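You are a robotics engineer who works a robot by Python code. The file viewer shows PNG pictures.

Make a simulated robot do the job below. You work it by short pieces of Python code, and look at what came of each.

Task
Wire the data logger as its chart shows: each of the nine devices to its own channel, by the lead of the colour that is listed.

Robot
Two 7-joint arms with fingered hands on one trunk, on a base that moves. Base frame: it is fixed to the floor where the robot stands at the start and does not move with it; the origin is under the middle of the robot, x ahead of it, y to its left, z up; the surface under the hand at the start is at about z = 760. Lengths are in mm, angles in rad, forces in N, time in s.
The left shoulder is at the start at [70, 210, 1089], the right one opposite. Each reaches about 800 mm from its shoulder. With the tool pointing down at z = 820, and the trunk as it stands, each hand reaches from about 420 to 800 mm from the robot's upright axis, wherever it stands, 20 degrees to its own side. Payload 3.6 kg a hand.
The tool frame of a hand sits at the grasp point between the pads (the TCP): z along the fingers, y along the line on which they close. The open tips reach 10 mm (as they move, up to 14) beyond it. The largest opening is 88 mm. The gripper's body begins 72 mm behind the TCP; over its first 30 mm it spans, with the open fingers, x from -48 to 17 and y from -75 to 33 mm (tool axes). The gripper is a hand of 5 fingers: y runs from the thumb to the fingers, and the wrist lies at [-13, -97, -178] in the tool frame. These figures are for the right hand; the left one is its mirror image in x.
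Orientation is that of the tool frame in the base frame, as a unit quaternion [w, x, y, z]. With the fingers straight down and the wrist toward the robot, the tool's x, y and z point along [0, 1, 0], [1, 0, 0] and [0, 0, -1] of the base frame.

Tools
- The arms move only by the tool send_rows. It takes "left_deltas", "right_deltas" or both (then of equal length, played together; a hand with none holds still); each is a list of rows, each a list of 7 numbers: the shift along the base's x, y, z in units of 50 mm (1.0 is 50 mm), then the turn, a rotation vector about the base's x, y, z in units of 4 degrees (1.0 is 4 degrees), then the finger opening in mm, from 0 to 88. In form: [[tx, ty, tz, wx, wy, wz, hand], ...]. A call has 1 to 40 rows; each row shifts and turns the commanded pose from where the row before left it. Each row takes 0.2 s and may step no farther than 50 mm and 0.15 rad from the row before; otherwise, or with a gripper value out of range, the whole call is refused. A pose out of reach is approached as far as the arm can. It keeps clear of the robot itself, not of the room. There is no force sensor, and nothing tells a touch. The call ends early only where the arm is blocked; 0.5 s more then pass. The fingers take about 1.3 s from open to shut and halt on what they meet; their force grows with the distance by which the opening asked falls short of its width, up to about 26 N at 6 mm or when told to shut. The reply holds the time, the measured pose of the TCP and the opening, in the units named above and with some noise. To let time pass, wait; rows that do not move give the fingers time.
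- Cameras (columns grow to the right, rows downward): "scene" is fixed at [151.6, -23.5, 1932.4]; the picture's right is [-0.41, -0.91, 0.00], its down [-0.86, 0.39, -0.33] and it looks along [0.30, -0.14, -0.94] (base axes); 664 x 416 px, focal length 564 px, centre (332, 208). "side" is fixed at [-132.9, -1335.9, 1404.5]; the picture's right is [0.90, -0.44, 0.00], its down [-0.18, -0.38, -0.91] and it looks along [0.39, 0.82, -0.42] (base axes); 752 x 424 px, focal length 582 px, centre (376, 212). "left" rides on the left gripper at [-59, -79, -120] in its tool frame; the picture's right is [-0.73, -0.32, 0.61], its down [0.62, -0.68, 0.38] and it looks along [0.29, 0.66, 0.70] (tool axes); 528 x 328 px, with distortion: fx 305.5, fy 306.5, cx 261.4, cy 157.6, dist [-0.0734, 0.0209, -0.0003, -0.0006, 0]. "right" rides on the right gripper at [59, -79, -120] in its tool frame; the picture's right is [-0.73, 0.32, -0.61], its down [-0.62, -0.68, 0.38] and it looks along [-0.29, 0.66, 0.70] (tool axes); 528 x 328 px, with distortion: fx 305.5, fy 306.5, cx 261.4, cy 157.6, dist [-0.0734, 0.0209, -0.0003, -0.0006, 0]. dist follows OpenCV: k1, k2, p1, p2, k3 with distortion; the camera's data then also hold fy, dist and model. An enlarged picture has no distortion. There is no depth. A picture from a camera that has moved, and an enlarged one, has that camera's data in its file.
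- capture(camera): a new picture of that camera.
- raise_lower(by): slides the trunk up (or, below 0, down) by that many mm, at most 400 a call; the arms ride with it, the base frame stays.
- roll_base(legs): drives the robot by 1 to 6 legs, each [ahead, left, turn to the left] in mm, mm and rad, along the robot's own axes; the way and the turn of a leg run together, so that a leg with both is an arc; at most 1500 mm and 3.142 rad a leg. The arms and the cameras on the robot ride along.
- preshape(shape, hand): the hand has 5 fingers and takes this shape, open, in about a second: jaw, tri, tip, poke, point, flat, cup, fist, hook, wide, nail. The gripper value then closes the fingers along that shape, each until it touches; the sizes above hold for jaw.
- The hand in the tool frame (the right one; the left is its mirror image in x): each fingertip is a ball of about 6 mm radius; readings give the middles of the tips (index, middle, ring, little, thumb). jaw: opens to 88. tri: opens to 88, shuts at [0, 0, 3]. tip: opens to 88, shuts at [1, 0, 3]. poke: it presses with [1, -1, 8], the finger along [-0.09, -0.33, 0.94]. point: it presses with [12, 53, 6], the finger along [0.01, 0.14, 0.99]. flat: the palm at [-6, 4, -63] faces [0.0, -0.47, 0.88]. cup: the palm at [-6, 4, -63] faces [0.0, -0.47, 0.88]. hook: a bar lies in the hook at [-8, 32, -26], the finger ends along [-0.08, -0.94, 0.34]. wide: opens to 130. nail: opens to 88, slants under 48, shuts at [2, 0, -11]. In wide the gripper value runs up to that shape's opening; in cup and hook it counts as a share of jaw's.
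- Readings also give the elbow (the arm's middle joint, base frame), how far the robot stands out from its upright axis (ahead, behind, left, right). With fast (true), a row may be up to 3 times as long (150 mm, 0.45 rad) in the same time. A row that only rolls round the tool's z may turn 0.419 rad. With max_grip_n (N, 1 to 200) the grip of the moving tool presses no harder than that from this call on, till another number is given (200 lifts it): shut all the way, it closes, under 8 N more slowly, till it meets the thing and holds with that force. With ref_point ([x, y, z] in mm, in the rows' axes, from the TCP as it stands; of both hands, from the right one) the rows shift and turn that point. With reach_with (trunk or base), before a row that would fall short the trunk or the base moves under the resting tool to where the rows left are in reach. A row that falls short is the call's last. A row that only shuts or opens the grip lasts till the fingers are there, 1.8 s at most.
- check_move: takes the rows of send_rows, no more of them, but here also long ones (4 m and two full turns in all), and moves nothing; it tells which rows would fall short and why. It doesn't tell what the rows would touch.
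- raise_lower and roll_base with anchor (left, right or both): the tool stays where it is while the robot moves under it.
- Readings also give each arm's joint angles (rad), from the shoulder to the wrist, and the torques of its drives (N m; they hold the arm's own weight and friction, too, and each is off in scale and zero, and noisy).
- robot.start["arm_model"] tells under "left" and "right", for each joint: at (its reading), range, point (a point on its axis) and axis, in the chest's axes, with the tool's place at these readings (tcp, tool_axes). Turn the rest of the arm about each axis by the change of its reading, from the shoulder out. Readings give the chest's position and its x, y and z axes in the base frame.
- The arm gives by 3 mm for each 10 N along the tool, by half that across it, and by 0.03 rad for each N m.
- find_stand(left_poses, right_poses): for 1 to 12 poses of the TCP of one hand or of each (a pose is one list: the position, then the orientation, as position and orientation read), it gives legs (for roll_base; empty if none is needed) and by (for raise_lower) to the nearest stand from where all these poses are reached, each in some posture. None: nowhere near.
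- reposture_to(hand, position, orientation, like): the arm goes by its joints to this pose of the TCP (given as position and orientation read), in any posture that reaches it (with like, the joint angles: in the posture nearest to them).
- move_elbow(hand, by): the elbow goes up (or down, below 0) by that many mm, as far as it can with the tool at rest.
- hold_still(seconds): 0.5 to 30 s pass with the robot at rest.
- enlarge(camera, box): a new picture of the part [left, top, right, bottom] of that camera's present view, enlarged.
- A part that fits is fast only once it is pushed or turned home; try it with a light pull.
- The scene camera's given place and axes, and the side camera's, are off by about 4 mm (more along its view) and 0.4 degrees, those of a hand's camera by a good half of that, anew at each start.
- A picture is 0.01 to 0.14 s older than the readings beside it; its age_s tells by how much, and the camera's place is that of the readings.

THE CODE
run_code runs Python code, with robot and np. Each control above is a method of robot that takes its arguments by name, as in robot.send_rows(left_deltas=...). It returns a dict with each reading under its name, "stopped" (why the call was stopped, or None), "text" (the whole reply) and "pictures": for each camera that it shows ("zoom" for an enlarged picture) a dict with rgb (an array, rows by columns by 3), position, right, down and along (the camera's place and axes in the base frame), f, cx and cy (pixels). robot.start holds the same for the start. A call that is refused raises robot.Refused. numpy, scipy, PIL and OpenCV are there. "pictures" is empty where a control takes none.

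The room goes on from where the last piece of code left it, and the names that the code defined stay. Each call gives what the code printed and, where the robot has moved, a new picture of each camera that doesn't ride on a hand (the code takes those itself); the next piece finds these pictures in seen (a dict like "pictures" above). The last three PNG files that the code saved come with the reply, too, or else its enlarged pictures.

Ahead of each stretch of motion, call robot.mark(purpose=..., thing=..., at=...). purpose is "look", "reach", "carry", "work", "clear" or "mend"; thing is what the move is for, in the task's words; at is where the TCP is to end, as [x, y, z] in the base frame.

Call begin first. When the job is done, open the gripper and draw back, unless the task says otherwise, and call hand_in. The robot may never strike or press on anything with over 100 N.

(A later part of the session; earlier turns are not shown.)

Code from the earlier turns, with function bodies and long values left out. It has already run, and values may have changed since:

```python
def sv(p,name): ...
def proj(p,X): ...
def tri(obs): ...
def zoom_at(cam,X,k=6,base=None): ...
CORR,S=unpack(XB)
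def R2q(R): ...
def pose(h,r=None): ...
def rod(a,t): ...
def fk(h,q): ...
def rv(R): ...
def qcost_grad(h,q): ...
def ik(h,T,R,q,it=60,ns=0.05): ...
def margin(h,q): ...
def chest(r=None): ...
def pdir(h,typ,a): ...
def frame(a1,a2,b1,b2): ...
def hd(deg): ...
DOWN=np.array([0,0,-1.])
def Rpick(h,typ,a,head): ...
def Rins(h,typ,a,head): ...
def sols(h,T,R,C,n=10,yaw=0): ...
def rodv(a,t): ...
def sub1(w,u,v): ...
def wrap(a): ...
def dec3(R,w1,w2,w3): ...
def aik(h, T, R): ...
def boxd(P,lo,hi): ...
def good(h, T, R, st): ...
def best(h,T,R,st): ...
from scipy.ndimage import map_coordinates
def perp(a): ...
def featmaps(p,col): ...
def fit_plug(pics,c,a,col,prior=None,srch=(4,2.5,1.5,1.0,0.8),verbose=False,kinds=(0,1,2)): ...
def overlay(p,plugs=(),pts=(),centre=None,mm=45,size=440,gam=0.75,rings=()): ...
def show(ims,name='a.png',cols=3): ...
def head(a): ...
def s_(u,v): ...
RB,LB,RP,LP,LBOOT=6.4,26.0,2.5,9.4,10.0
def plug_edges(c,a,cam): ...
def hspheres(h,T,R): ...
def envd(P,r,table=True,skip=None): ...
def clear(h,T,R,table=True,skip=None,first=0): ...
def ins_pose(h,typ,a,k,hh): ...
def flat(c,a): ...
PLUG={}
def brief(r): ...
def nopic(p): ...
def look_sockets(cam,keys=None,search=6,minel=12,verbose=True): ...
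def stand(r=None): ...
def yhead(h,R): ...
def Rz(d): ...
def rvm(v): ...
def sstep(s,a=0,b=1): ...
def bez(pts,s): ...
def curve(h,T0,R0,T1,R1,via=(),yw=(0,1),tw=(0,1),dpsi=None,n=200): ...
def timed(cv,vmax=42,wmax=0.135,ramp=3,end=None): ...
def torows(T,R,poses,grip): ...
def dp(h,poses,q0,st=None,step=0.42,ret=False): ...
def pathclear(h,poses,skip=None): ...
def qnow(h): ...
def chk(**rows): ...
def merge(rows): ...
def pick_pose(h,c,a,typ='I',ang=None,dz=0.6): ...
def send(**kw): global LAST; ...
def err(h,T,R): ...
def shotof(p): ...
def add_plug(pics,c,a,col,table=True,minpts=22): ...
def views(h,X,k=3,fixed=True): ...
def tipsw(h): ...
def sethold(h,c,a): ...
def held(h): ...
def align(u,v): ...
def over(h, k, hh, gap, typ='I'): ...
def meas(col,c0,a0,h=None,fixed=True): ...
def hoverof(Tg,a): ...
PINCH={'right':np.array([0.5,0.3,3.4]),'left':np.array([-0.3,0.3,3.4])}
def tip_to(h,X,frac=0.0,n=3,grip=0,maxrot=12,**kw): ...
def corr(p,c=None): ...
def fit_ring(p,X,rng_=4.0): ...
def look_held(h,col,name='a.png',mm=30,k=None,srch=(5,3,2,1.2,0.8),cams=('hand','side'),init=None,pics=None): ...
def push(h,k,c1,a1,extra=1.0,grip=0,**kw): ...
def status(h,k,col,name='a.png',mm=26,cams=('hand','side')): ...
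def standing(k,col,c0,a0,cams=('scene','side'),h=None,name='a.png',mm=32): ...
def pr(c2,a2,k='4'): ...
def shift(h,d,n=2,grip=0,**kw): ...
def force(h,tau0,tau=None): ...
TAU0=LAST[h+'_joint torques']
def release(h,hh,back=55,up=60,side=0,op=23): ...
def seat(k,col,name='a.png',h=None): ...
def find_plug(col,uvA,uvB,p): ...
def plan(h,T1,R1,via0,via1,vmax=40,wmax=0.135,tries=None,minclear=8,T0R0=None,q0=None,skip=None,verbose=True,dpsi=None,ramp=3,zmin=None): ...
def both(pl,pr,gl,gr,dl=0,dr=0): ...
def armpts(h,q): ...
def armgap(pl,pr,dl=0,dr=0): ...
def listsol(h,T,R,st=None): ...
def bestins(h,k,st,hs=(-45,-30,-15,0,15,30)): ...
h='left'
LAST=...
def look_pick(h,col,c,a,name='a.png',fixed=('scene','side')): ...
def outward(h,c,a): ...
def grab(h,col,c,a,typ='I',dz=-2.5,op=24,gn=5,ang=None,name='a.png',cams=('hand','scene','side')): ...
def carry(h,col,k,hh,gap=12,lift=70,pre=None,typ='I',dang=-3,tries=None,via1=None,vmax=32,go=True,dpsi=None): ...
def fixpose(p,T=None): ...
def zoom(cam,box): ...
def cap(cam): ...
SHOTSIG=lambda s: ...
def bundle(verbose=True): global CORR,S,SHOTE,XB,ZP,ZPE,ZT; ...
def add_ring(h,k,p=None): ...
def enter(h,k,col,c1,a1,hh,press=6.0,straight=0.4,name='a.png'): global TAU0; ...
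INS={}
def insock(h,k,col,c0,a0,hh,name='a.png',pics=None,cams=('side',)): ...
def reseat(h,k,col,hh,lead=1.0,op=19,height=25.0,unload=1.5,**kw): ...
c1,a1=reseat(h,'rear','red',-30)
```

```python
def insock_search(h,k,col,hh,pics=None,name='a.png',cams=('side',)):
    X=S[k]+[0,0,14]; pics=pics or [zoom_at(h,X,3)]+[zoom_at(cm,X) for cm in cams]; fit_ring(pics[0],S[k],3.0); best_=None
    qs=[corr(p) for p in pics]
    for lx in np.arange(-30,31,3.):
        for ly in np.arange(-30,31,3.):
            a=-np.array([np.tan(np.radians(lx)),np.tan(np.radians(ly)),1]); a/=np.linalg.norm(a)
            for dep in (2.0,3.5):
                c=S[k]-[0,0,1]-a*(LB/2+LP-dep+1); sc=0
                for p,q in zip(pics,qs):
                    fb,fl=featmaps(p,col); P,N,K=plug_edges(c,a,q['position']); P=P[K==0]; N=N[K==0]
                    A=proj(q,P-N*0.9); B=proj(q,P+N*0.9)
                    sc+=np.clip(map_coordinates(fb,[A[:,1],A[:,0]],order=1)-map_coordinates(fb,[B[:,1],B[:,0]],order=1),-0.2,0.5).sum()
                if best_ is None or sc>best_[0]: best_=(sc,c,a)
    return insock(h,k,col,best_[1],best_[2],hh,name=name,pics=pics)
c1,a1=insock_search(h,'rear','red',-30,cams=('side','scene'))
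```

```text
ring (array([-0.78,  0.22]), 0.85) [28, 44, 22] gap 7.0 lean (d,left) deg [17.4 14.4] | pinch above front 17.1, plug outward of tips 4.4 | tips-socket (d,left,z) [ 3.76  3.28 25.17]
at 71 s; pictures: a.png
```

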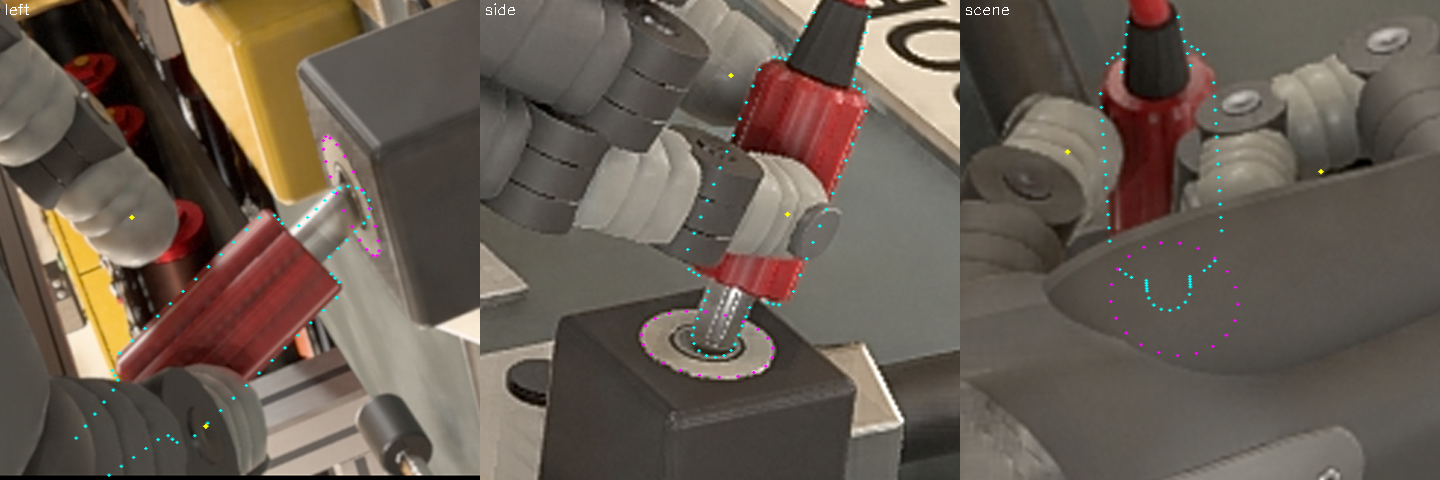

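```python
d=hd(-30)*6.0+hd(60)*2.8+[0,0,-1.0]; T0,R0=pose(h)
send(left_deltas=[[*(d*0.6/50),0,0,0,19],[*(d*0.4/50),0,0,0,19],[0,0,0,0,0,0,0]],max_grip_n=6); err(h,T0+d,R0); print(LAST[h+'_fingertips'][0],LAST[h+'_fingertips'][4])
c1,a1=insock_search(h,'rear','red',-30,cams=('side','scene'))
```

```text
left t=73.1 pos err [0.1  1.88 0.6 ] rot err deg [0. 0. 0.] open 0.1 q [ 0.94  0.1  -1.67  1.18 -0.3  -0.1   0.11] m=0.51 chest z 1215.0
[-2.0, 2.1, 3.1] [-0.3, -5.8, 1.7]
ring (array([-0.7 ,  0.18]), 0.98) [15, 16, 0] gap 6.3 lean (d,left) deg [-14.3 -25.8] | pinch above front 7.1, plug outward of tips -10.8 | tips-socket (d,left,z) [ 7.34  8.6  23.85]
at 73 s; pictures: scene, side, a.png
```

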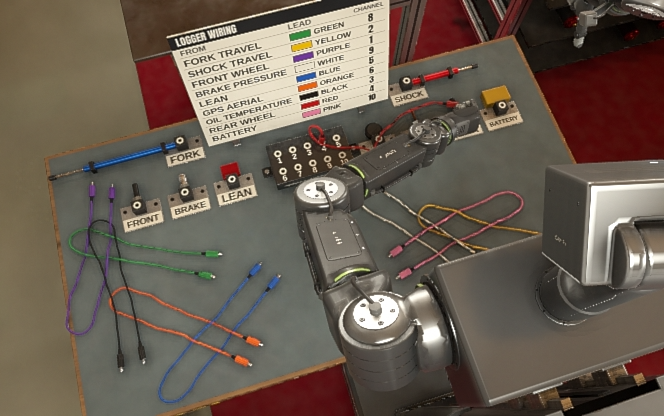

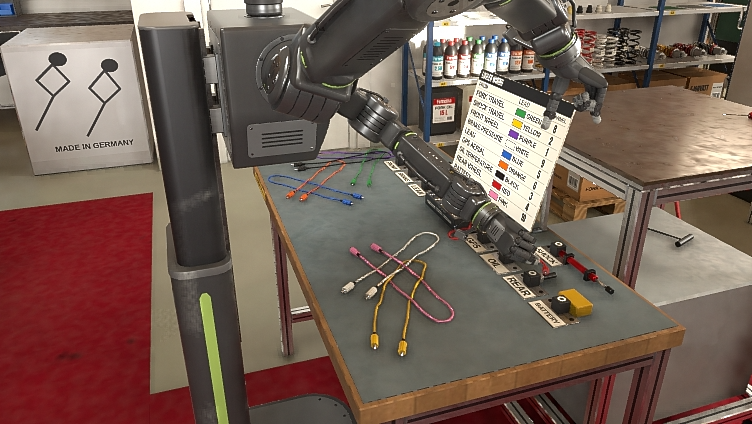

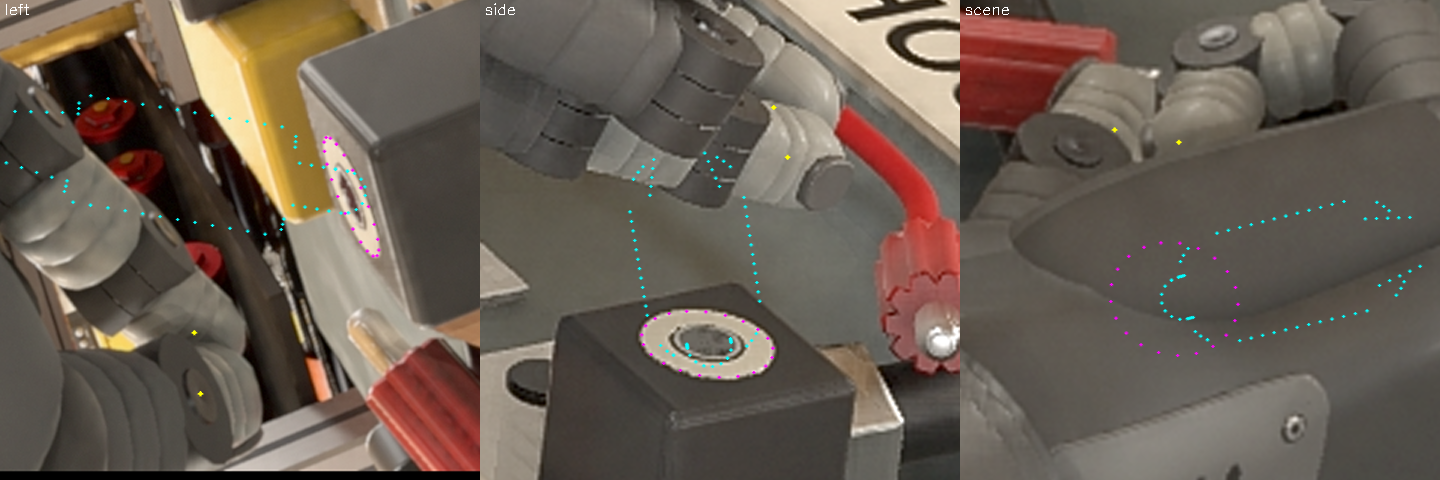

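```python
X=S['rear']+[30,5,0]
pa=zoom_at('side',X,6); pb=zoom_at('scene',X,6); pc=cap(h); sv(pa,'a.png'); sv(pb,'b.png'); sv(pc,'c.png'); print(LAST['time'])
```

```text
73.1
at 73 s; pictures: a.png, b.png, c.png
```

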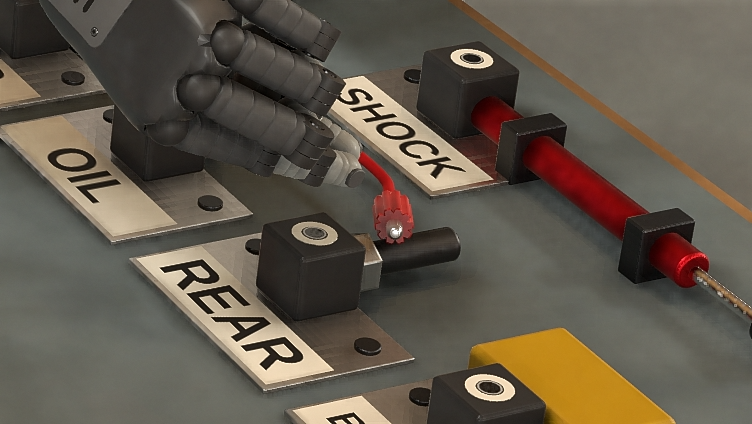

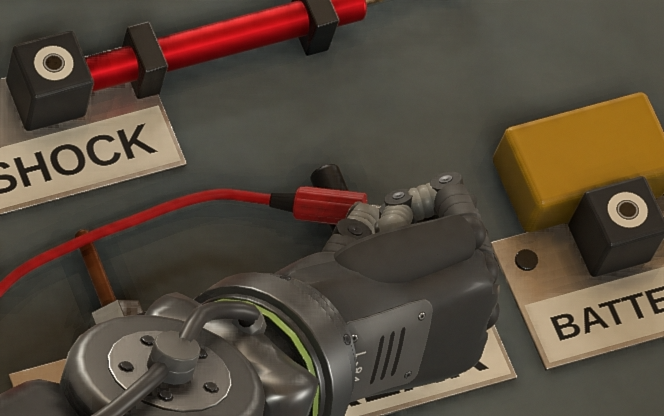

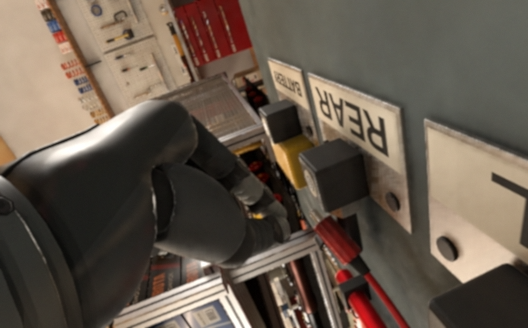

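```python
LAST=robot.hold_still(seconds=1.0)
X0,e=tri([(corr(pa),(393,214)),(corr(pb),(331,205))]); X1,e1=tri([(corr(pa),(389,184)),(corr(pb),(272,201))]); a0=(X0-X1)/np.linalg.norm(X0-X1); print(X0,e,X1,e1,a0)
pics=[zoom_at('scene',X0),zoom_at('side',X0),zoom_at(h,X0,3)]
c,a,info=fit_plug(pics,X0,a0,'red',srch=(5,3,2,1.2,0.8)); print(c,a,head(a),info)
show([overlay(p,[(c,a)],mm=45) for p in pics])
```

```text
[ 640.52 -547.33  784.36] [0.07251639740373844, 0.07251639740354097] [ 653.36 -528.84  782.71] [1.4049896455326032, 1.4049896455323863] [-0.57 -0.82  0.07]
[ 640.58 -546.87  784.07] [-0.63 -0.73  0.27] -130.7512584052008 [26, 34, 52]
at 76 s; pictures: scene, side, a.png
```

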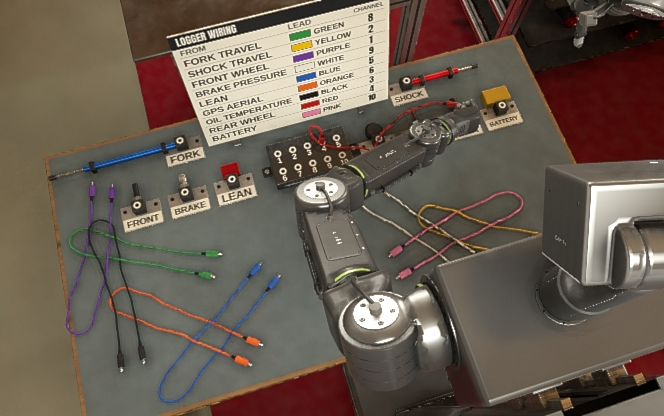

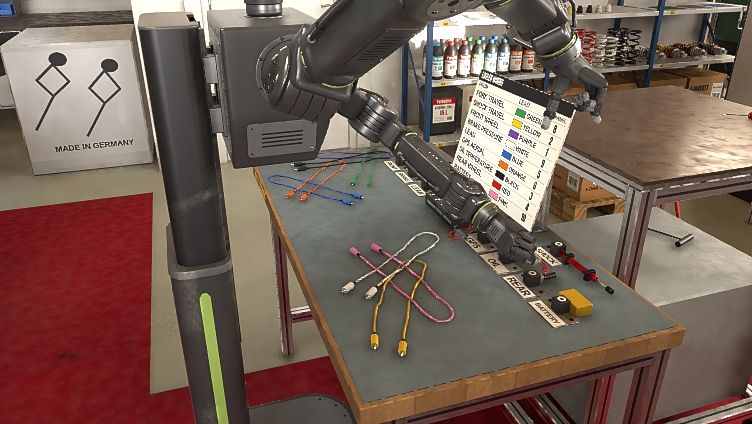

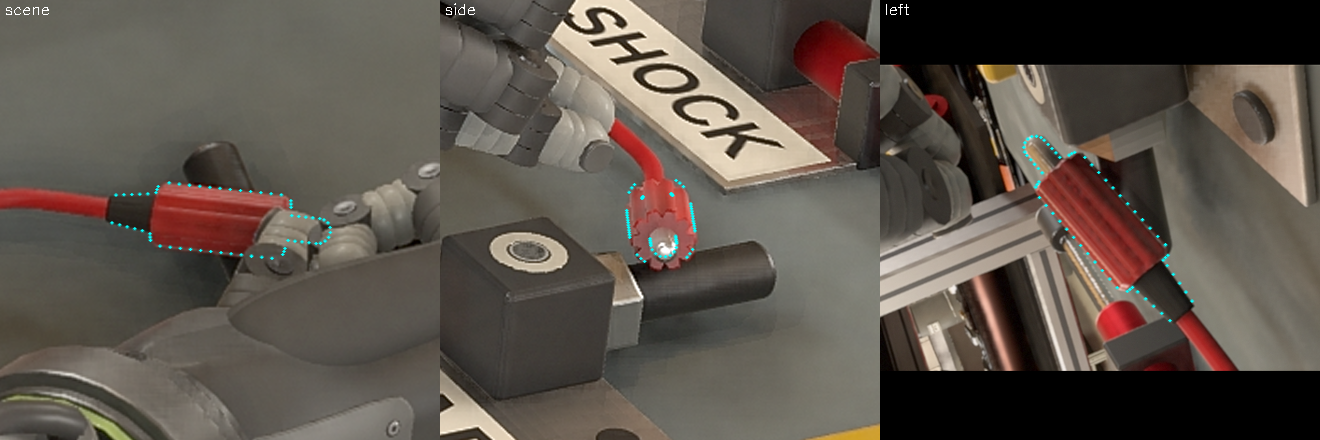

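```python
CP,AP=c.copy(),a.copy()
def free_pose(h,c,a,ang=33,gh=19,out=-0.3,roll=0,typ='I'):
    p,d=pdir(h,typ,ang); dw=DOWN-(DOWN@a)*a; dw/=np.linalg.norm(dw); dw=rod(a,np.radians(roll))@dw; R=frame(p,d,a,dw)
    return c-a*(gh-LB/2)-dw*out-R@PINCH[h],R
st=stand()
for ang in (26,33):
  for roll in (-10,0,10):
    T,R=free_pose(h,CP,AP,ang=ang,roll=roll); print(ang,roll,'index z rel %.1f'%(R[2,1]*15),clear(h,T,R),[round(float(best(h,T,R,(*st[:3],st[3]+dz))),2) for dz in (0,-50,-80,-110,-150)],[round(float(best(h,T+[0,0,40],R,(*st[:3],st[3]+dz))),2) for dz in (0,-50,-80,-110,-150)])
for dz in (0,-50,-80,-110,-150):
    s2=(*st[:3],st[3]+dz); print(dz,'rear',bestins(h,'rear',s2),'blue',best(h,*pick_pose(h,*PLUG['blue',0]),s2),'purple',best(h,*pick_pose(h,*PLUG['purple',0]),s2))
q=corr(pa); q2=corr(pb); print('stub end top',tri([(q,(447,228)),(q2,(328,168))]))
```

```text
26 -10 index z rel -2.5 (-6.2, 'dev', 0) [-1.0, -1.0, 0.16, 0.28, 0.35] [-1.0, 0.22, 0.31, 0.35, 0.39]
26 0 index z rel -0.0 (-6.2, 'dev', 0) [-1.0, 0.31, 0.38, 0.44, 0.48] [0.27, 0.4, 0.45, 0.48, 0.51]
26 10 index z rel 2.5 (-4.2, 'dev', 0) [0.18, 0.42, 0.48, 0.52, 0.56] [0.39, 0.49, 0.53, 0.56, 0.59]
33 -10 index z rel -2.5 (-10.9, 'chart', 35) [-1.0, -1.0, -1.0, 0.25, 0.35] [-1.0, -1.0, 0.29, 0.35, 0.4]
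33 0 index z rel 0.0 (-6.2, 'dev', 0) [-1.0, 0.19, 0.35, 0.42, 0.48] [-1.0, 0.38, 0.44, 0.48, 0.52]
33 10 index z rel 2.5 (-4.2, 'dev', 0) [-1.0, 0.37, 0.45, 0.5, 0.55] [0.33, 0.47, 0.52, 0.55, 0.59]
0 rear (np.float64(0.502882028589005), -30) blue 0.5369915298331582 purple -1
-50 rear (np.float64(0.5581558337354191), -30) blue 0.37506055488496814 purple -1
-80 rear (np.float64(0.5859804804412274), -45) blue 0.2879284678479803 purple 0.4366122126335368
-110 rear (np.float64(0.6094072547530636), -45) blue 0.20854266897264173 purple 0.6291334752695095
-150 rear (np.float64(0.6333800739195459), -45) blue 0.11566005617651598 purple 0.7797277781063763
stub end top (array([ 657.57, -556.3 ,  779.1 ]), [0.03847292653943955, 0.03847292653944178])
at 76 s; pictures: none, as the robot has not moved
```

```python
Tg,Rg=free_pose(h,CP,AP,ang=31,roll=10); Th=Tg-hd(head(AP))*14+[0,0,36]
ps=plan(h,Th+[0,0,50],Rg,np.array([-10,0,45]),np.array([-10,0,10]),tries=[(0,0,0)],vmax=30)
rows=torows(*pose(h),ps,22); s=chk(left_deltas=rows); print(s,pathclear(h,ps),clear(h,Th,Rg),clear(h,Tg+[0,0,6],Rg))
if s=='every row is in reach':
    robot.mark(purpose='mend',thing='second plug of the red lead',at=Tg.round(0).tolist())
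    send(left_deltas=rows); LAST=robot.raise_lower(by=-50); err(h,Th,Rg); print(LAST[h+'_fingertips'])
    pics=[zoom_at(h,CP,3),zoom_at('scene',CP),zoom_at('side',CP)]
    c,a,info=fit_plug(pics,CP,AP,'red',srch=(4,3,2,1.2,0.8)); print(c-CP,a,head(a),info)
    show([overlay(p,[(c,a)],pts=tipsw(h),mm=50) for p in pics])
```

```text
left rows 20 dp (0.39, 2.18) clear (35.8, 'chart', 34, 17) (0, 0, 0) (0, 1)
every row is in reach (25.0, 'dev', 0, 0) (18.8, 'chart', 34) (1.8, 'dev', 0)
left t=83.8 pos err [ 1.78 -1.24 -0.67] rot err deg [ 0.41 -0.2  -0.01] open 21.2 q [ 1.03  0.07 -1.41  0.84  2.18 -0.46 -0.34] m=0.47 chest z 1165.4
[[0.4, 16.3, 2.8], [6.8, -2.3, -39.1], [21.6, -5.7, -46.7], [30.6, -6.3, -51.9], [-0.6, -18.3, 2.7]]
[ 0.54 -0.28 -0.49] [-0.64 -0.71  0.28] -131.99276565330393 [22, 26, 30]
at 84 s; pictures: scene, side, a.png
```

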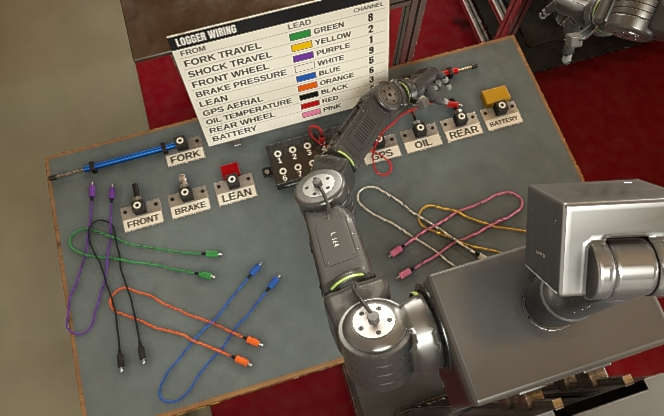

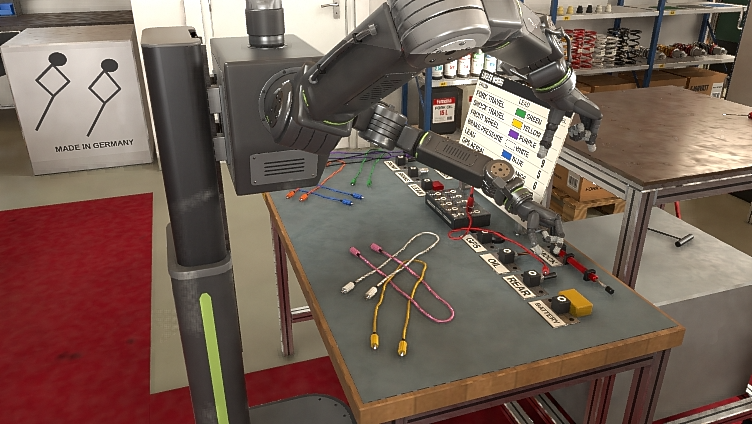

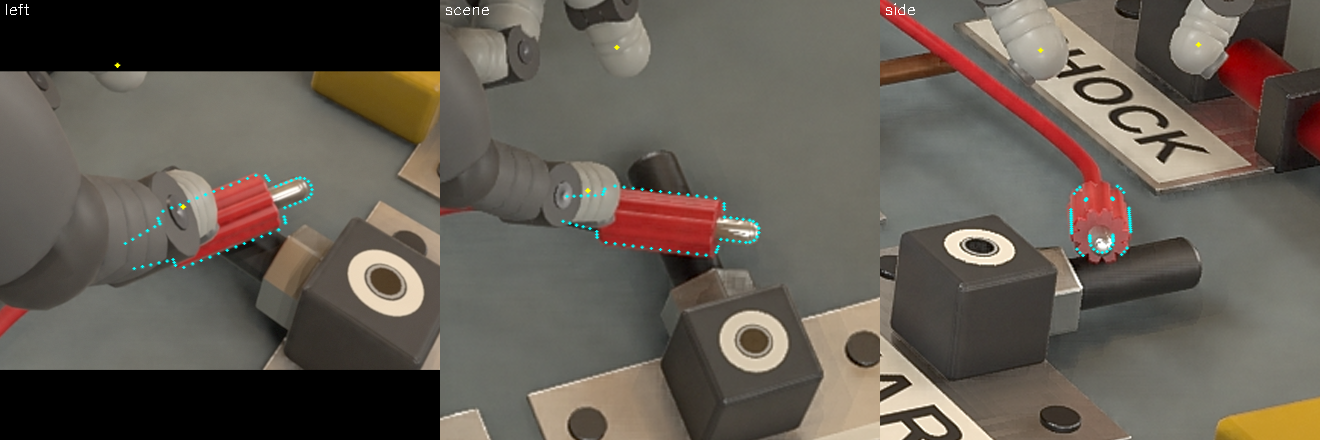

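```python
print(add_ring(h,'rear'),add_ring(h,'batt')); 
pf=pics[1:]; bundle(1)
CP,AP,info=fit_plug(pf,c,a,'red',srch=(3,2,1.2,0.8)); print(CP,AP,info)
Tg,Rg=free_pose(h,CP,AP,ang=31,roll=10,gh=18.5,out=-0.5); T0,R0=pose(h)
ps=timed(curve(h,T0,R0,Tg,Rg,via=[Tg+[0,0,18]]),vmax=12,ramp=2,end=3.5)
send(left_deltas=torows(T0,R0,ps,22)); err(h,Tg,Rg)
pics=[zoom_at(h,CP,3),zoom_at('scene',CP),zoom_at('side',CP)]
c,a,info=fit_plug(pics,CP,AP,'red',srch=(4,3,2,1.2,0.8)); print(c-CP,a,head(a),info); sethold(h,c,a); outward(h,c,a)
show([overlay(p,[(c,a)],pts=tipsw(h),mm=32) for p in pics])
```

```text
(array([-1.26, -0.38]), 1.0) (array([-1.18, -0.38]), 0.99)
res mean 0.05 max 0.17 S1 [ 683.95 -128.57  794.09] +- [0.59 0.71 0.62] shift [ 0.22  0.07 -0.29] ZP 766.49
[ 640.91 -546.96  783.18] [-0.63 -0.72  0.28] [33, 30]
left t=85.3 pos err [-0.63 -0.69  1.8 ] rot err deg [-0.44  0.19  0.12] open 21.9 q [ 0.93 -0.04 -1.29  0.65  2.2  -0.52 -0.53] m=0.36 chest z 1164.8
[-0.28 -0.07  0.27] [-0.63 -0.73  0.26] -130.7414913211764 [43, 35, 29]
in hand: centre [-3.66 -0.1   6.33] dir [-0.84 -0.    0.54] angle 32.4, y -0.0
plug outward of tips 1.3, pinch above front 17.5, tips apart 34.1
at 85 s; pictures: scene, side, a.png
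```

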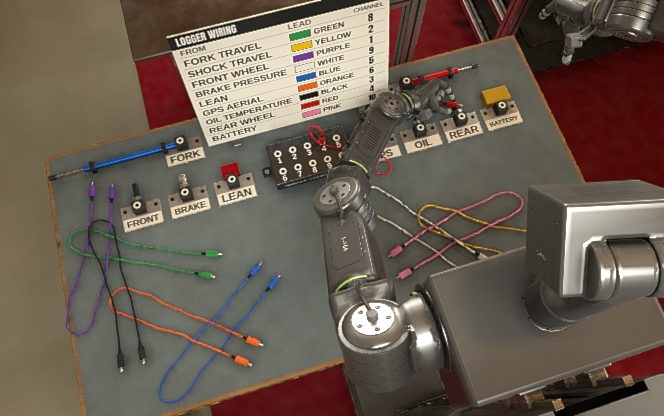

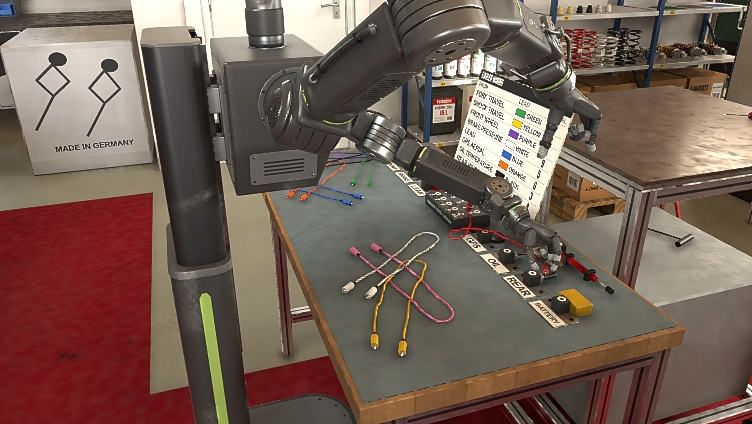

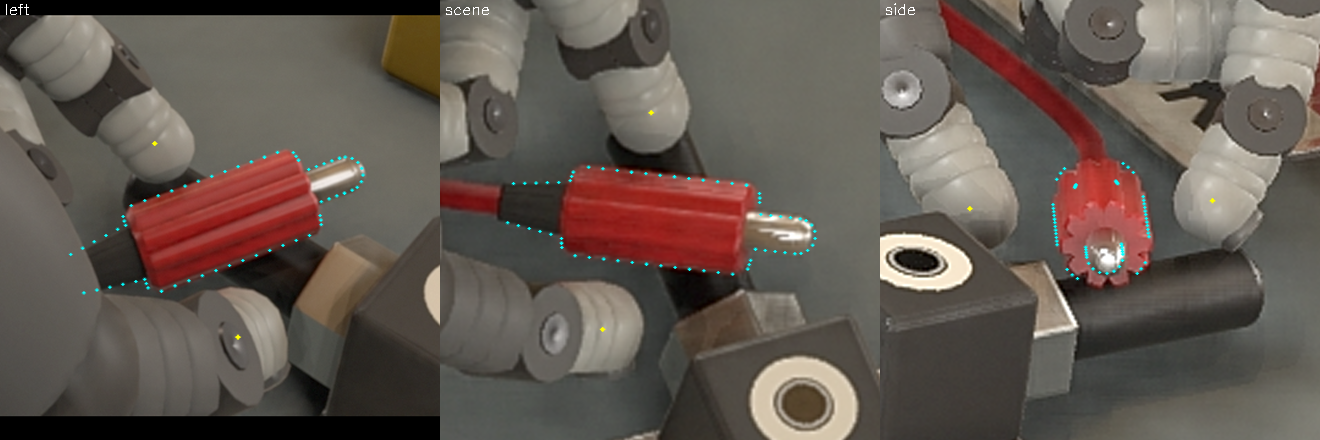

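```python
T0,R0=pose(h)
send(left_deltas=[[-0.3/50,-0.3/50,-2.1/50,0,0,0,19],[0,0,0,0,0,0,0]],max_grip_n=8); err(h,T0+[-.3,-.3,-2.1],R0); print(LAST[h+'_fingertips'][0],LAST[h+'_fingertips'][4])
pics,c1,a1=look_held(h,'red',init=(c,a),cams=('hand','scene','side'),name='b.png'); outward(h,c1,a1)
robot.mark(purpose='carry',thing='red lead to the rear wheel socket',at=(S['rear']+[0,0,18]).round(0).tolist())
T0,R0=pose(h); ds=[(0,0,2),(-1,0,7),(-4,0,16),(-8,0,26),(-11,0,32)]
send(left_deltas=torows(T0,R0,[(T0+d,R0) for d in ds],0)); err(h,T0+ds[-1],R0); print(LAST[h+'_fingertips'][0],LAST[h+'_fingertips'][4])
pics,c1,a1=look_held(h,'red',cams=('hand','scene','side')); outward(h,c1,a1)
```

```text
left t=86.6 pos err [ 1.   1.5 -1.5] rot err deg [0.04 0.03 0.1 ] open 17.8 q [ 0.93 -0.04 -1.28  0.64  2.2  -0.52 -0.55] m=0.36 chest z 1164.7
[-0.9, 11.8, 1.6] [-0.8, -10.1, 1.1]
fit [39, 31, 21] moved [ 1.6   1.2  -1.53] tilt 119.3 deg
in hand: centre [-4.71  0.94  4.62] dir [-0.95 -0.01  0.3 ] angle 17.7, y -0.8
plug outward of tips 1.9, pinch above front 17.7, tips apart 21.9
left t=88.1 pos err [-1.5  0.2 -1.1] rot err deg [0.23 0.11 0.02] open 16.7 q [ 1.02  0.08 -1.48  0.92  2.2  -0.38 -0.31] m=0.49 chest z 1164.5
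[-0.5, 12.2, 2.2] [0.1, -9.0, 1.2]
fit [16, 27, 24] moved [ 1.53 -1.48 -2.58] tilt 125.3 deg
in hand: centre [-2.73  2.61  6.75] dir [-0.98 -0.1   0.18] angle 10.3, y -5.7
plug outward of tips 4.5, pinch above front 16.3, tips apart 21.2
at 88 s; pictures: scene, side, b.png, a.png
```

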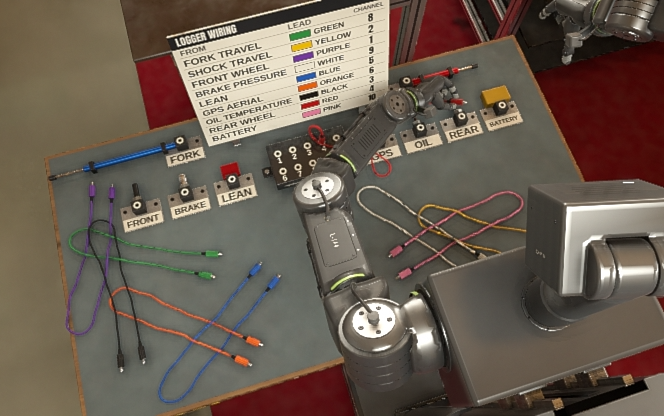

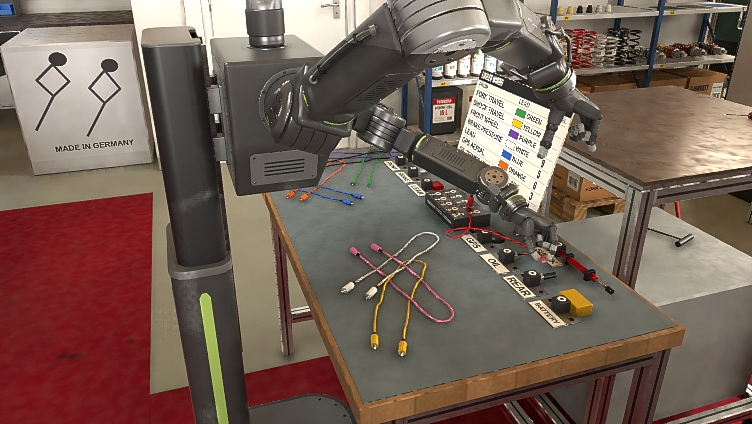

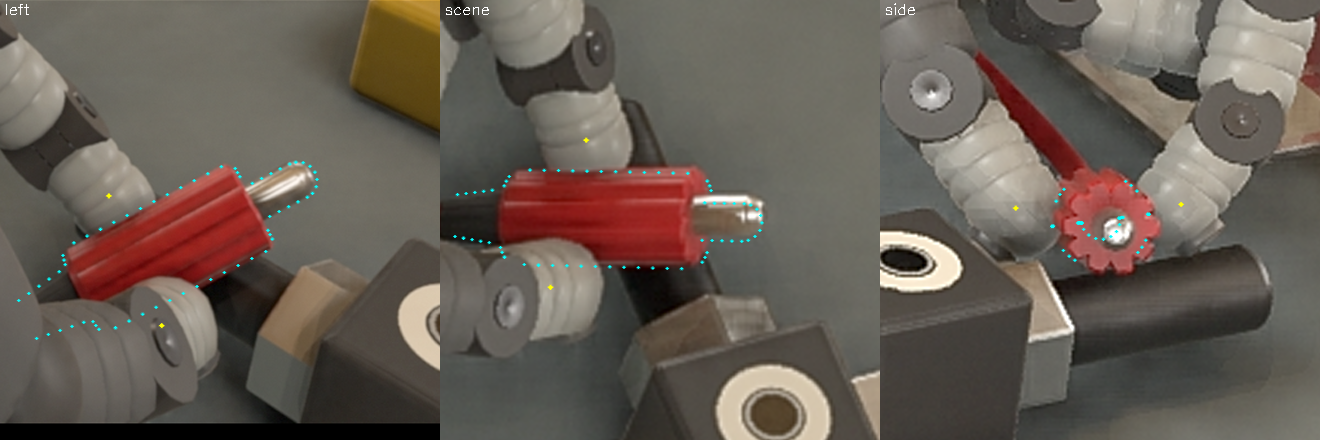

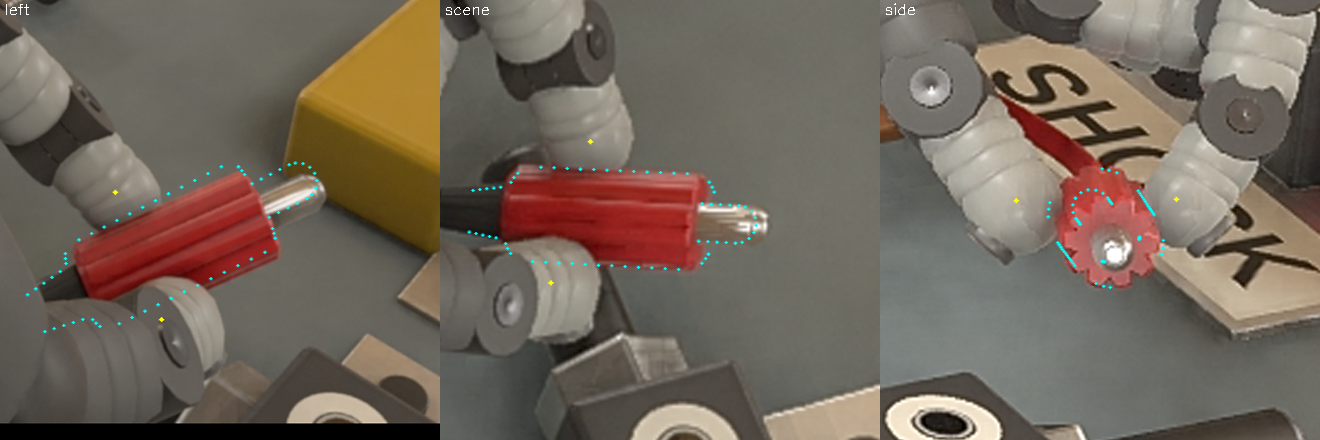

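```python
T,R=pose(h)
pics2,c1,a1=look_held(h,'red',init=(c1+[0,0,1.5],R@np.array([-0.88,0,0.47])),pics=pics[:2]); outward(h,c1,a1)
show([overlay(p,[(c1,a1)],pts=tipsw(h)+[c1-a1*4.5],mm=26) for p in pics])
```

```text
fit [28, 18] moved [-0.99  1.31 -0.32] tilt 109.8 deg
in hand: centre [-3.49  1.24  5.47] dir [-0.89 -0.02  0.46] angle 27.2, y -1.3
plug outward of tips 1.8, pinch above front 17.7, tips apart 21.2
at 88 s; pictures: a.png
```

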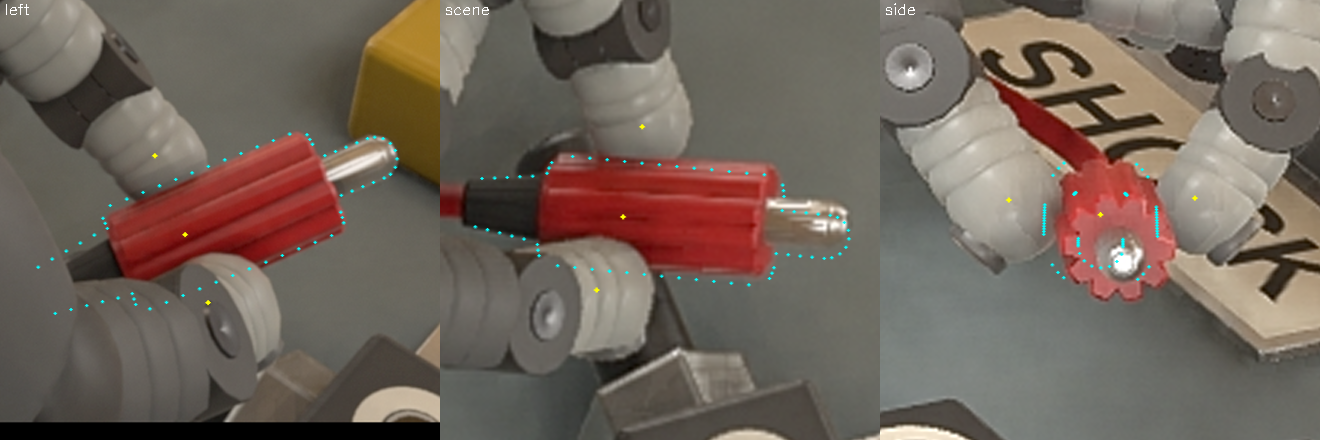

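```python
c1,a1=carry(h,'red','rear',-35,lift=25,via1=[-10,5,35],tries=[(0,0,0)],dang=-2,gap=10)
```

```text
left rows 21 dp (0.43, 1.67) clear (24.9, 'dev', 7, 0) (0, 0, 0) (0, 1)
every row is in reach end clear (10.2, 'dev', 0)
left t=92.9 pos err [-0.7  -2.21 -0.75] rot err deg [ 0.26  0.02 -0.21] open 10.7 q [ 1.06  0.19 -1.7   1.38 -0.03 -0.11 -0.12] m=0.59 chest z 1166.2
[-1.3, 10.9, 2.7] [0.1, -10.3, 2.3]
ring left (array([ 0.38, -1.3 ]), 0.99)
fit [27, 31] moved [ 4.02 -0.73 -0.42] tilt 3.4 deg
in hand: centre [-2.27 -0.49  8.99] dir [-0.9   0.05  0.43] angle 25.7, y 2.9
tip - socket [ 2.66 -4.06  8.85] dir [-0.03 -0.05 -1.  ]
plug outward of tips 5.1, pinch above front 17.3, tips apart 21.2
at 93 s; pictures: scene, side, a.png
```

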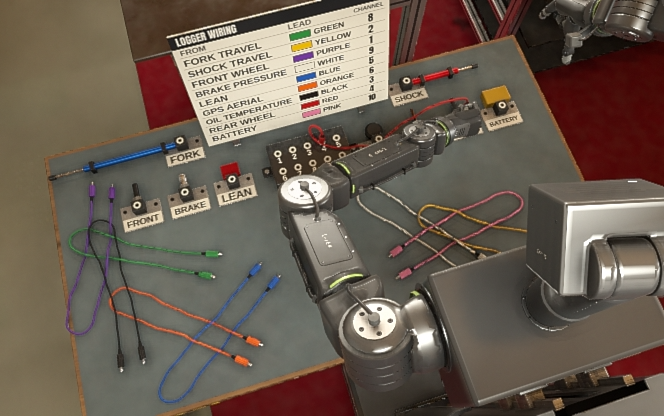

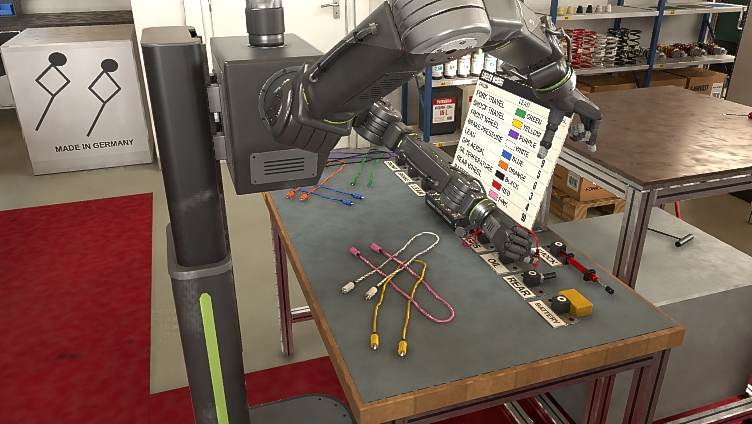

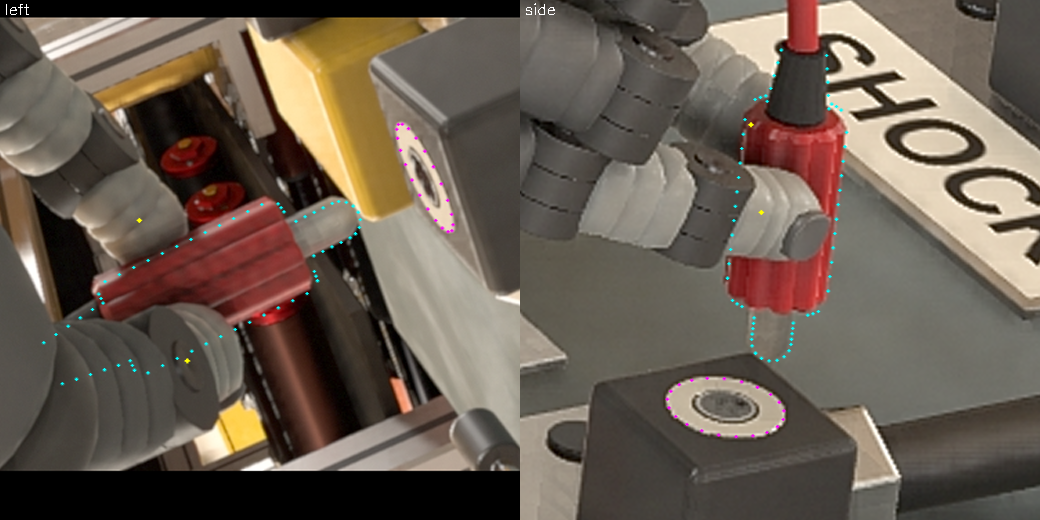

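```python
tip_to(h,S['rear']+[0,0,2.0],frac=0,n=3)
pics,c1,a1=look_held(h,'red',k='rear',mm=26); outward(h,c1,a1)
```

```text
left t=93.8 pos err [-0.54 -0.86  2.25] rot err deg [0.02 0.06 0.03] open 10.7 q [ 1.03  0.2  -1.69  1.39 -0.05 -0.11 -0.13] m=0.60 chest z 1166.2
[-1.3, 10.9, 2.7] [0.1, -10.3, 2.3] [16.92, -1.19, 5.34, 2.23, -0.16, 0.05, -0.03]
ring left (array([-2.06, -0.14]), 0.98)
fit [22, 43] moved [-0.77  1.44 -2.47] tilt 3.2 deg
in hand: centre [-5.13 -1.24  8.73] dir [-0.91  0.04  0.41] angle 24.3, y 2.5
tip - socket [-1.71  1.04  1.77] dir [-0.05 -0.03 -1.  ]
plug outward of tips 3.8, pinch above front 19.6, tips apart 21.2
at 94 s; pictures: scene, side, a.png
```

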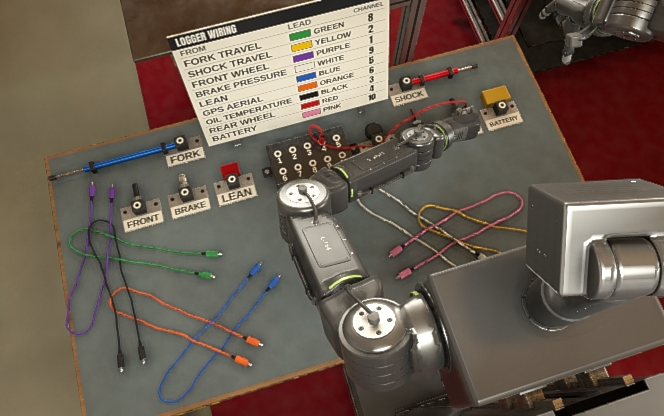

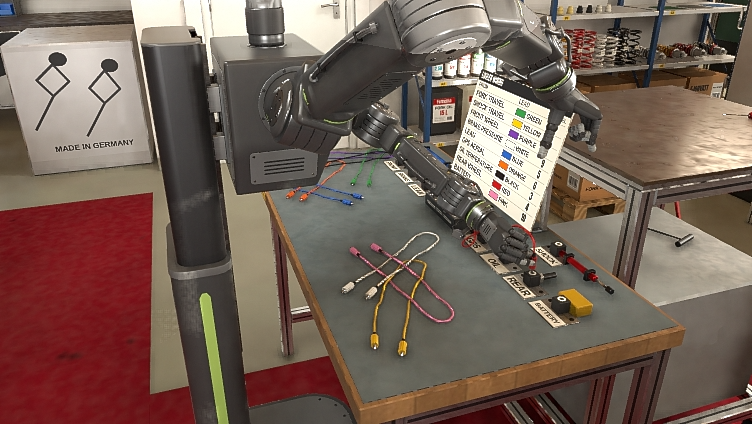

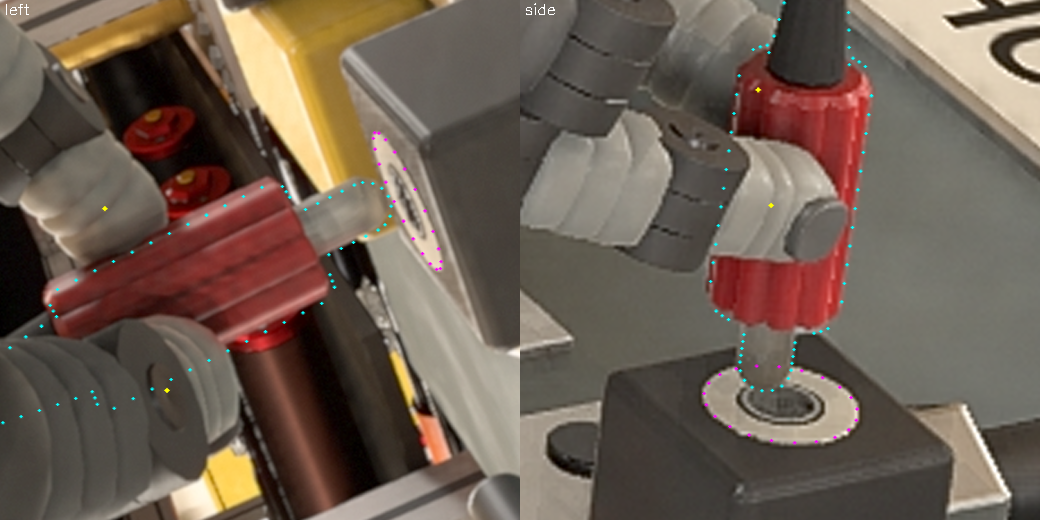

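```python
def inhand(h,p,c,a,verbose=True):
    # plug in the tool frame from the hand camera's ray and the fingertips' mid-plane; free of the readings' noise
    T,R=pose(h); q=corr(p); dh=p.get('dpos',np.zeros(3)); o=R.T@(q['position']-dh-T); v=R.T@(c-q['position']); v/=np.linalg.norm(v); at=R.T@a
    f=np.array(LAST[h+'_fingertips']); m=(f[0]+f[4])/2; ct=R.T@(c-T-dh)
    for i in range(3): G=ct+at*((m-ct)@at); ct=ct+v*(m[1]-G[1])/v[1]
    d=np.cross([0,1,0],at); d*=np.sign(d[2]); d/=np.linalg.norm(d); out=(ct-m)@d; gh=LB/2+(ct-m)@at; dh3=c-T-R@ct
    if verbose: print('in hand: outward %.1f, pinch above front %.1f, angle %.1f, tips apart %.1f, reading error'%(out,gh,np.degrees(np.arctan2(at[2],abs(at[0]))),np.linalg.norm(f[0]-f[4])),dh3)
    return ct,at,out,dh3
inhand(h,pics[0],c1,a1)
def enter(h,k,col,c1,a1,hh,press=6.0,straight=0.4,name='a.png'):
    global TAU0
    T0,R0=pose(h); TAU0=LAST[h+'_joint torques']; tip=c1+a1*(LB/2+LP); e=S[k]-tip; ec=S[k]-c1; ex=e[:2]*(1-straight)+ec[:2]*straight
    ds=[np.r_[e[:2]*0.9,min(0,(e[2]+1.5)*0.5)],np.r_[e[:2],min(e[2]+0.5,-1)],np.r_[e[:2],e[2]-2.5],np.r_[ex,e[2]-min(press,5.5)]]
    z=5.5
    while z<press-0.1: z=min(press,z+2); ds.append(np.r_[ex,e[2]-z])
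    robot.mark(purpose='work',thing='%s plug into socket %s'%(col,k),at=(S[k]+[0,0,18]).round(0).tolist())
    send(**{h+'_deltas':torows(T0,R0,[(T0+d,R0) for d in ds],0)}); err(h,T0+ds[-1],R0); print('F',force(h,TAU0))
    c,a=insock(h,k,col,np.r_[S[k][:2]-(a1[:2]*22*(1-straight)),S[k][2]+(19.5 if press<7 else 18)],a1,hh,name=name); inhand(h,INS['pics'][0],c,a); return c,a
c1,a1=enter(h,'rear','red',c1,a1,-35,press=8.5,straight=0.7)
```

```text
in hand: outward 5.0, pinch above front 17.9, angle 24.3, tips apart 21.2, reading error [ 0.02  2.11 -1.8 ]
left t=95.6 pos err [-0.88  1.22  1.27] rot err deg [-0.17 -0.01  0.01] open 9.8 q [ 1.    0.19 -1.68  1.35 -0.07 -0.09 -0.14] m=0.59 chest z 1166.6
F [-0.04 -0.78 -5.11]
ring (array([-1.18, -0.54]), 0.81) [21, 38] gap 6.3 lean (d,left) deg [-0.8  1.6] | pinch above front 15.5, plug outward of tips 4.6 | tips-socket (d,left,z) [-4.61 -0.53 21.78]
in hand: outward 6.4, pinch above front 15.5, angle 26.1, tips apart 20.1, reading error [ 0.03  2.14 -0.87]
at 96 s; pictures: scene, side, a.png
```

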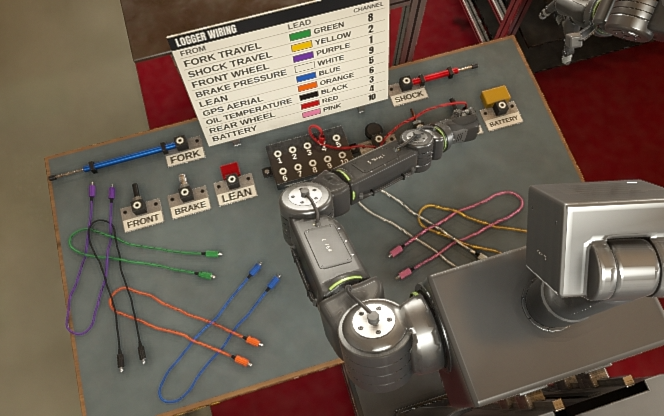

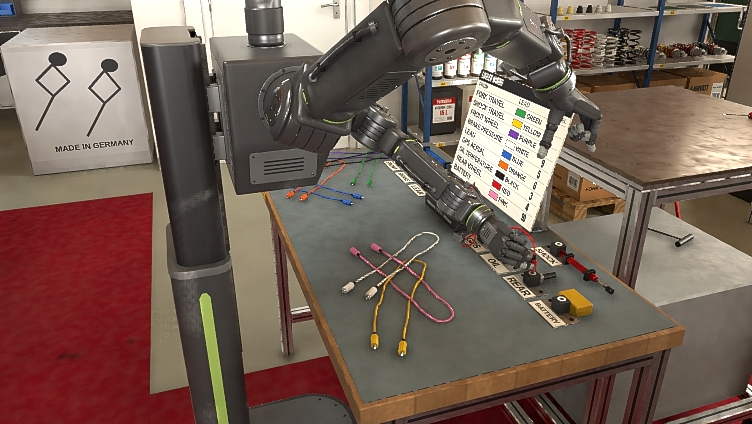

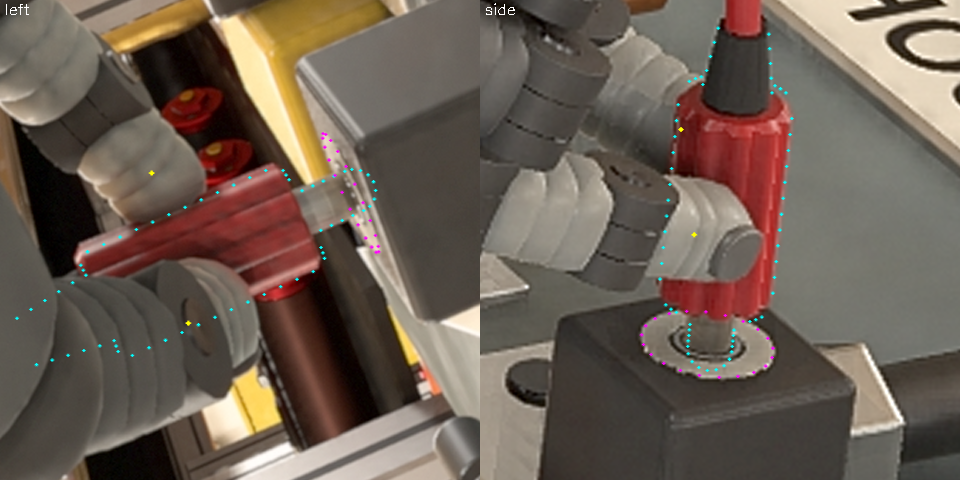

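```python
C1,A1=c1.copy(),a1.copy()
robot.mark(purpose='mend',thing='red plug in the rear wheel socket',at=(S['rear']+[25,-15,22]).round(0).tolist())
send(left_deltas=[[0,0,1.5/50,0,0,0,0]],max_grip_n=4)
LAST=robot.preshape(shape='nail',hand='right'); print(LAST['right_fingertips'],LAST['right_gripper_width'])
T0,R0=pose('right'); T1=T0+[-10,-40,-130]
ps=timed(curve('right',T0,R0,T1,R0),vmax=30,ramp=2)
rows=torows(T0,R0,ps,13); print(chk(right_deltas=rows))
send(right_deltas=rows+[[0,0,0,0,0,0,13]]); print(LAST['right_fingertips'],LAST['right_gripper_width'],LAST['left_fingertips'],LAST['left_gripper_width'])
T,R=pose('right')
p=zoom_at('side',T+[0,0,25],7); im=overlay(p,[],pts=tipsw('right'),centre=T+[0,0,22],mm=45,size=600,gam=0.6)
p2=zoom_at('right',T,3); im2=overlay(p2,[],pts=tipsw('right'),centre=T,mm=35,size=600,gam=0.6)
show([im,im2],'b.png')
c1,a1=insock(h,'rear','red',c1,a1,-35); inhand(h,INS['pics'][0],c1,a1)
```

```text
[[0.4, 48.4, 1.4], [-7.2, -3.8, -38.9], [-20.4, -6.1, -46.3], [-30.5, -7.4, -52.0], [-0.1, -49.6, 0.3]] 88.0
every row is in reach
[[1.8, 11.7, -10.6], [-7.1, -2.6, -39.4], [-20.4, -6.1, -46.3], [-30.5, -7.4, -52.0], [1.7, -13.2, -10.9]] 12.7 [[-0.6, 11.0, 3.1], [7.6, -2.9, -47.3], [20.7, -3.2, -51.9], [31.3, -6.0, -56.8], [-0.6, -9.9, 2.1]] 9.8
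ring (array([0.42, 0.38]), 0.81) [23, 35] gap 6.0 lean (d,left) deg [0.7 2.3] | pinch above front 14.4, plug outward of tips 4.9 | tips-socket (d,left,z) [-4.32  0.08 20.51]
in hand: outward 6.5, pinch above front 14.4, angle 24.6, tips apart 20.9, reading error [-1.3   1.54  0.23]
at 100 s; pictures: scene, side, b.png, a.png
```

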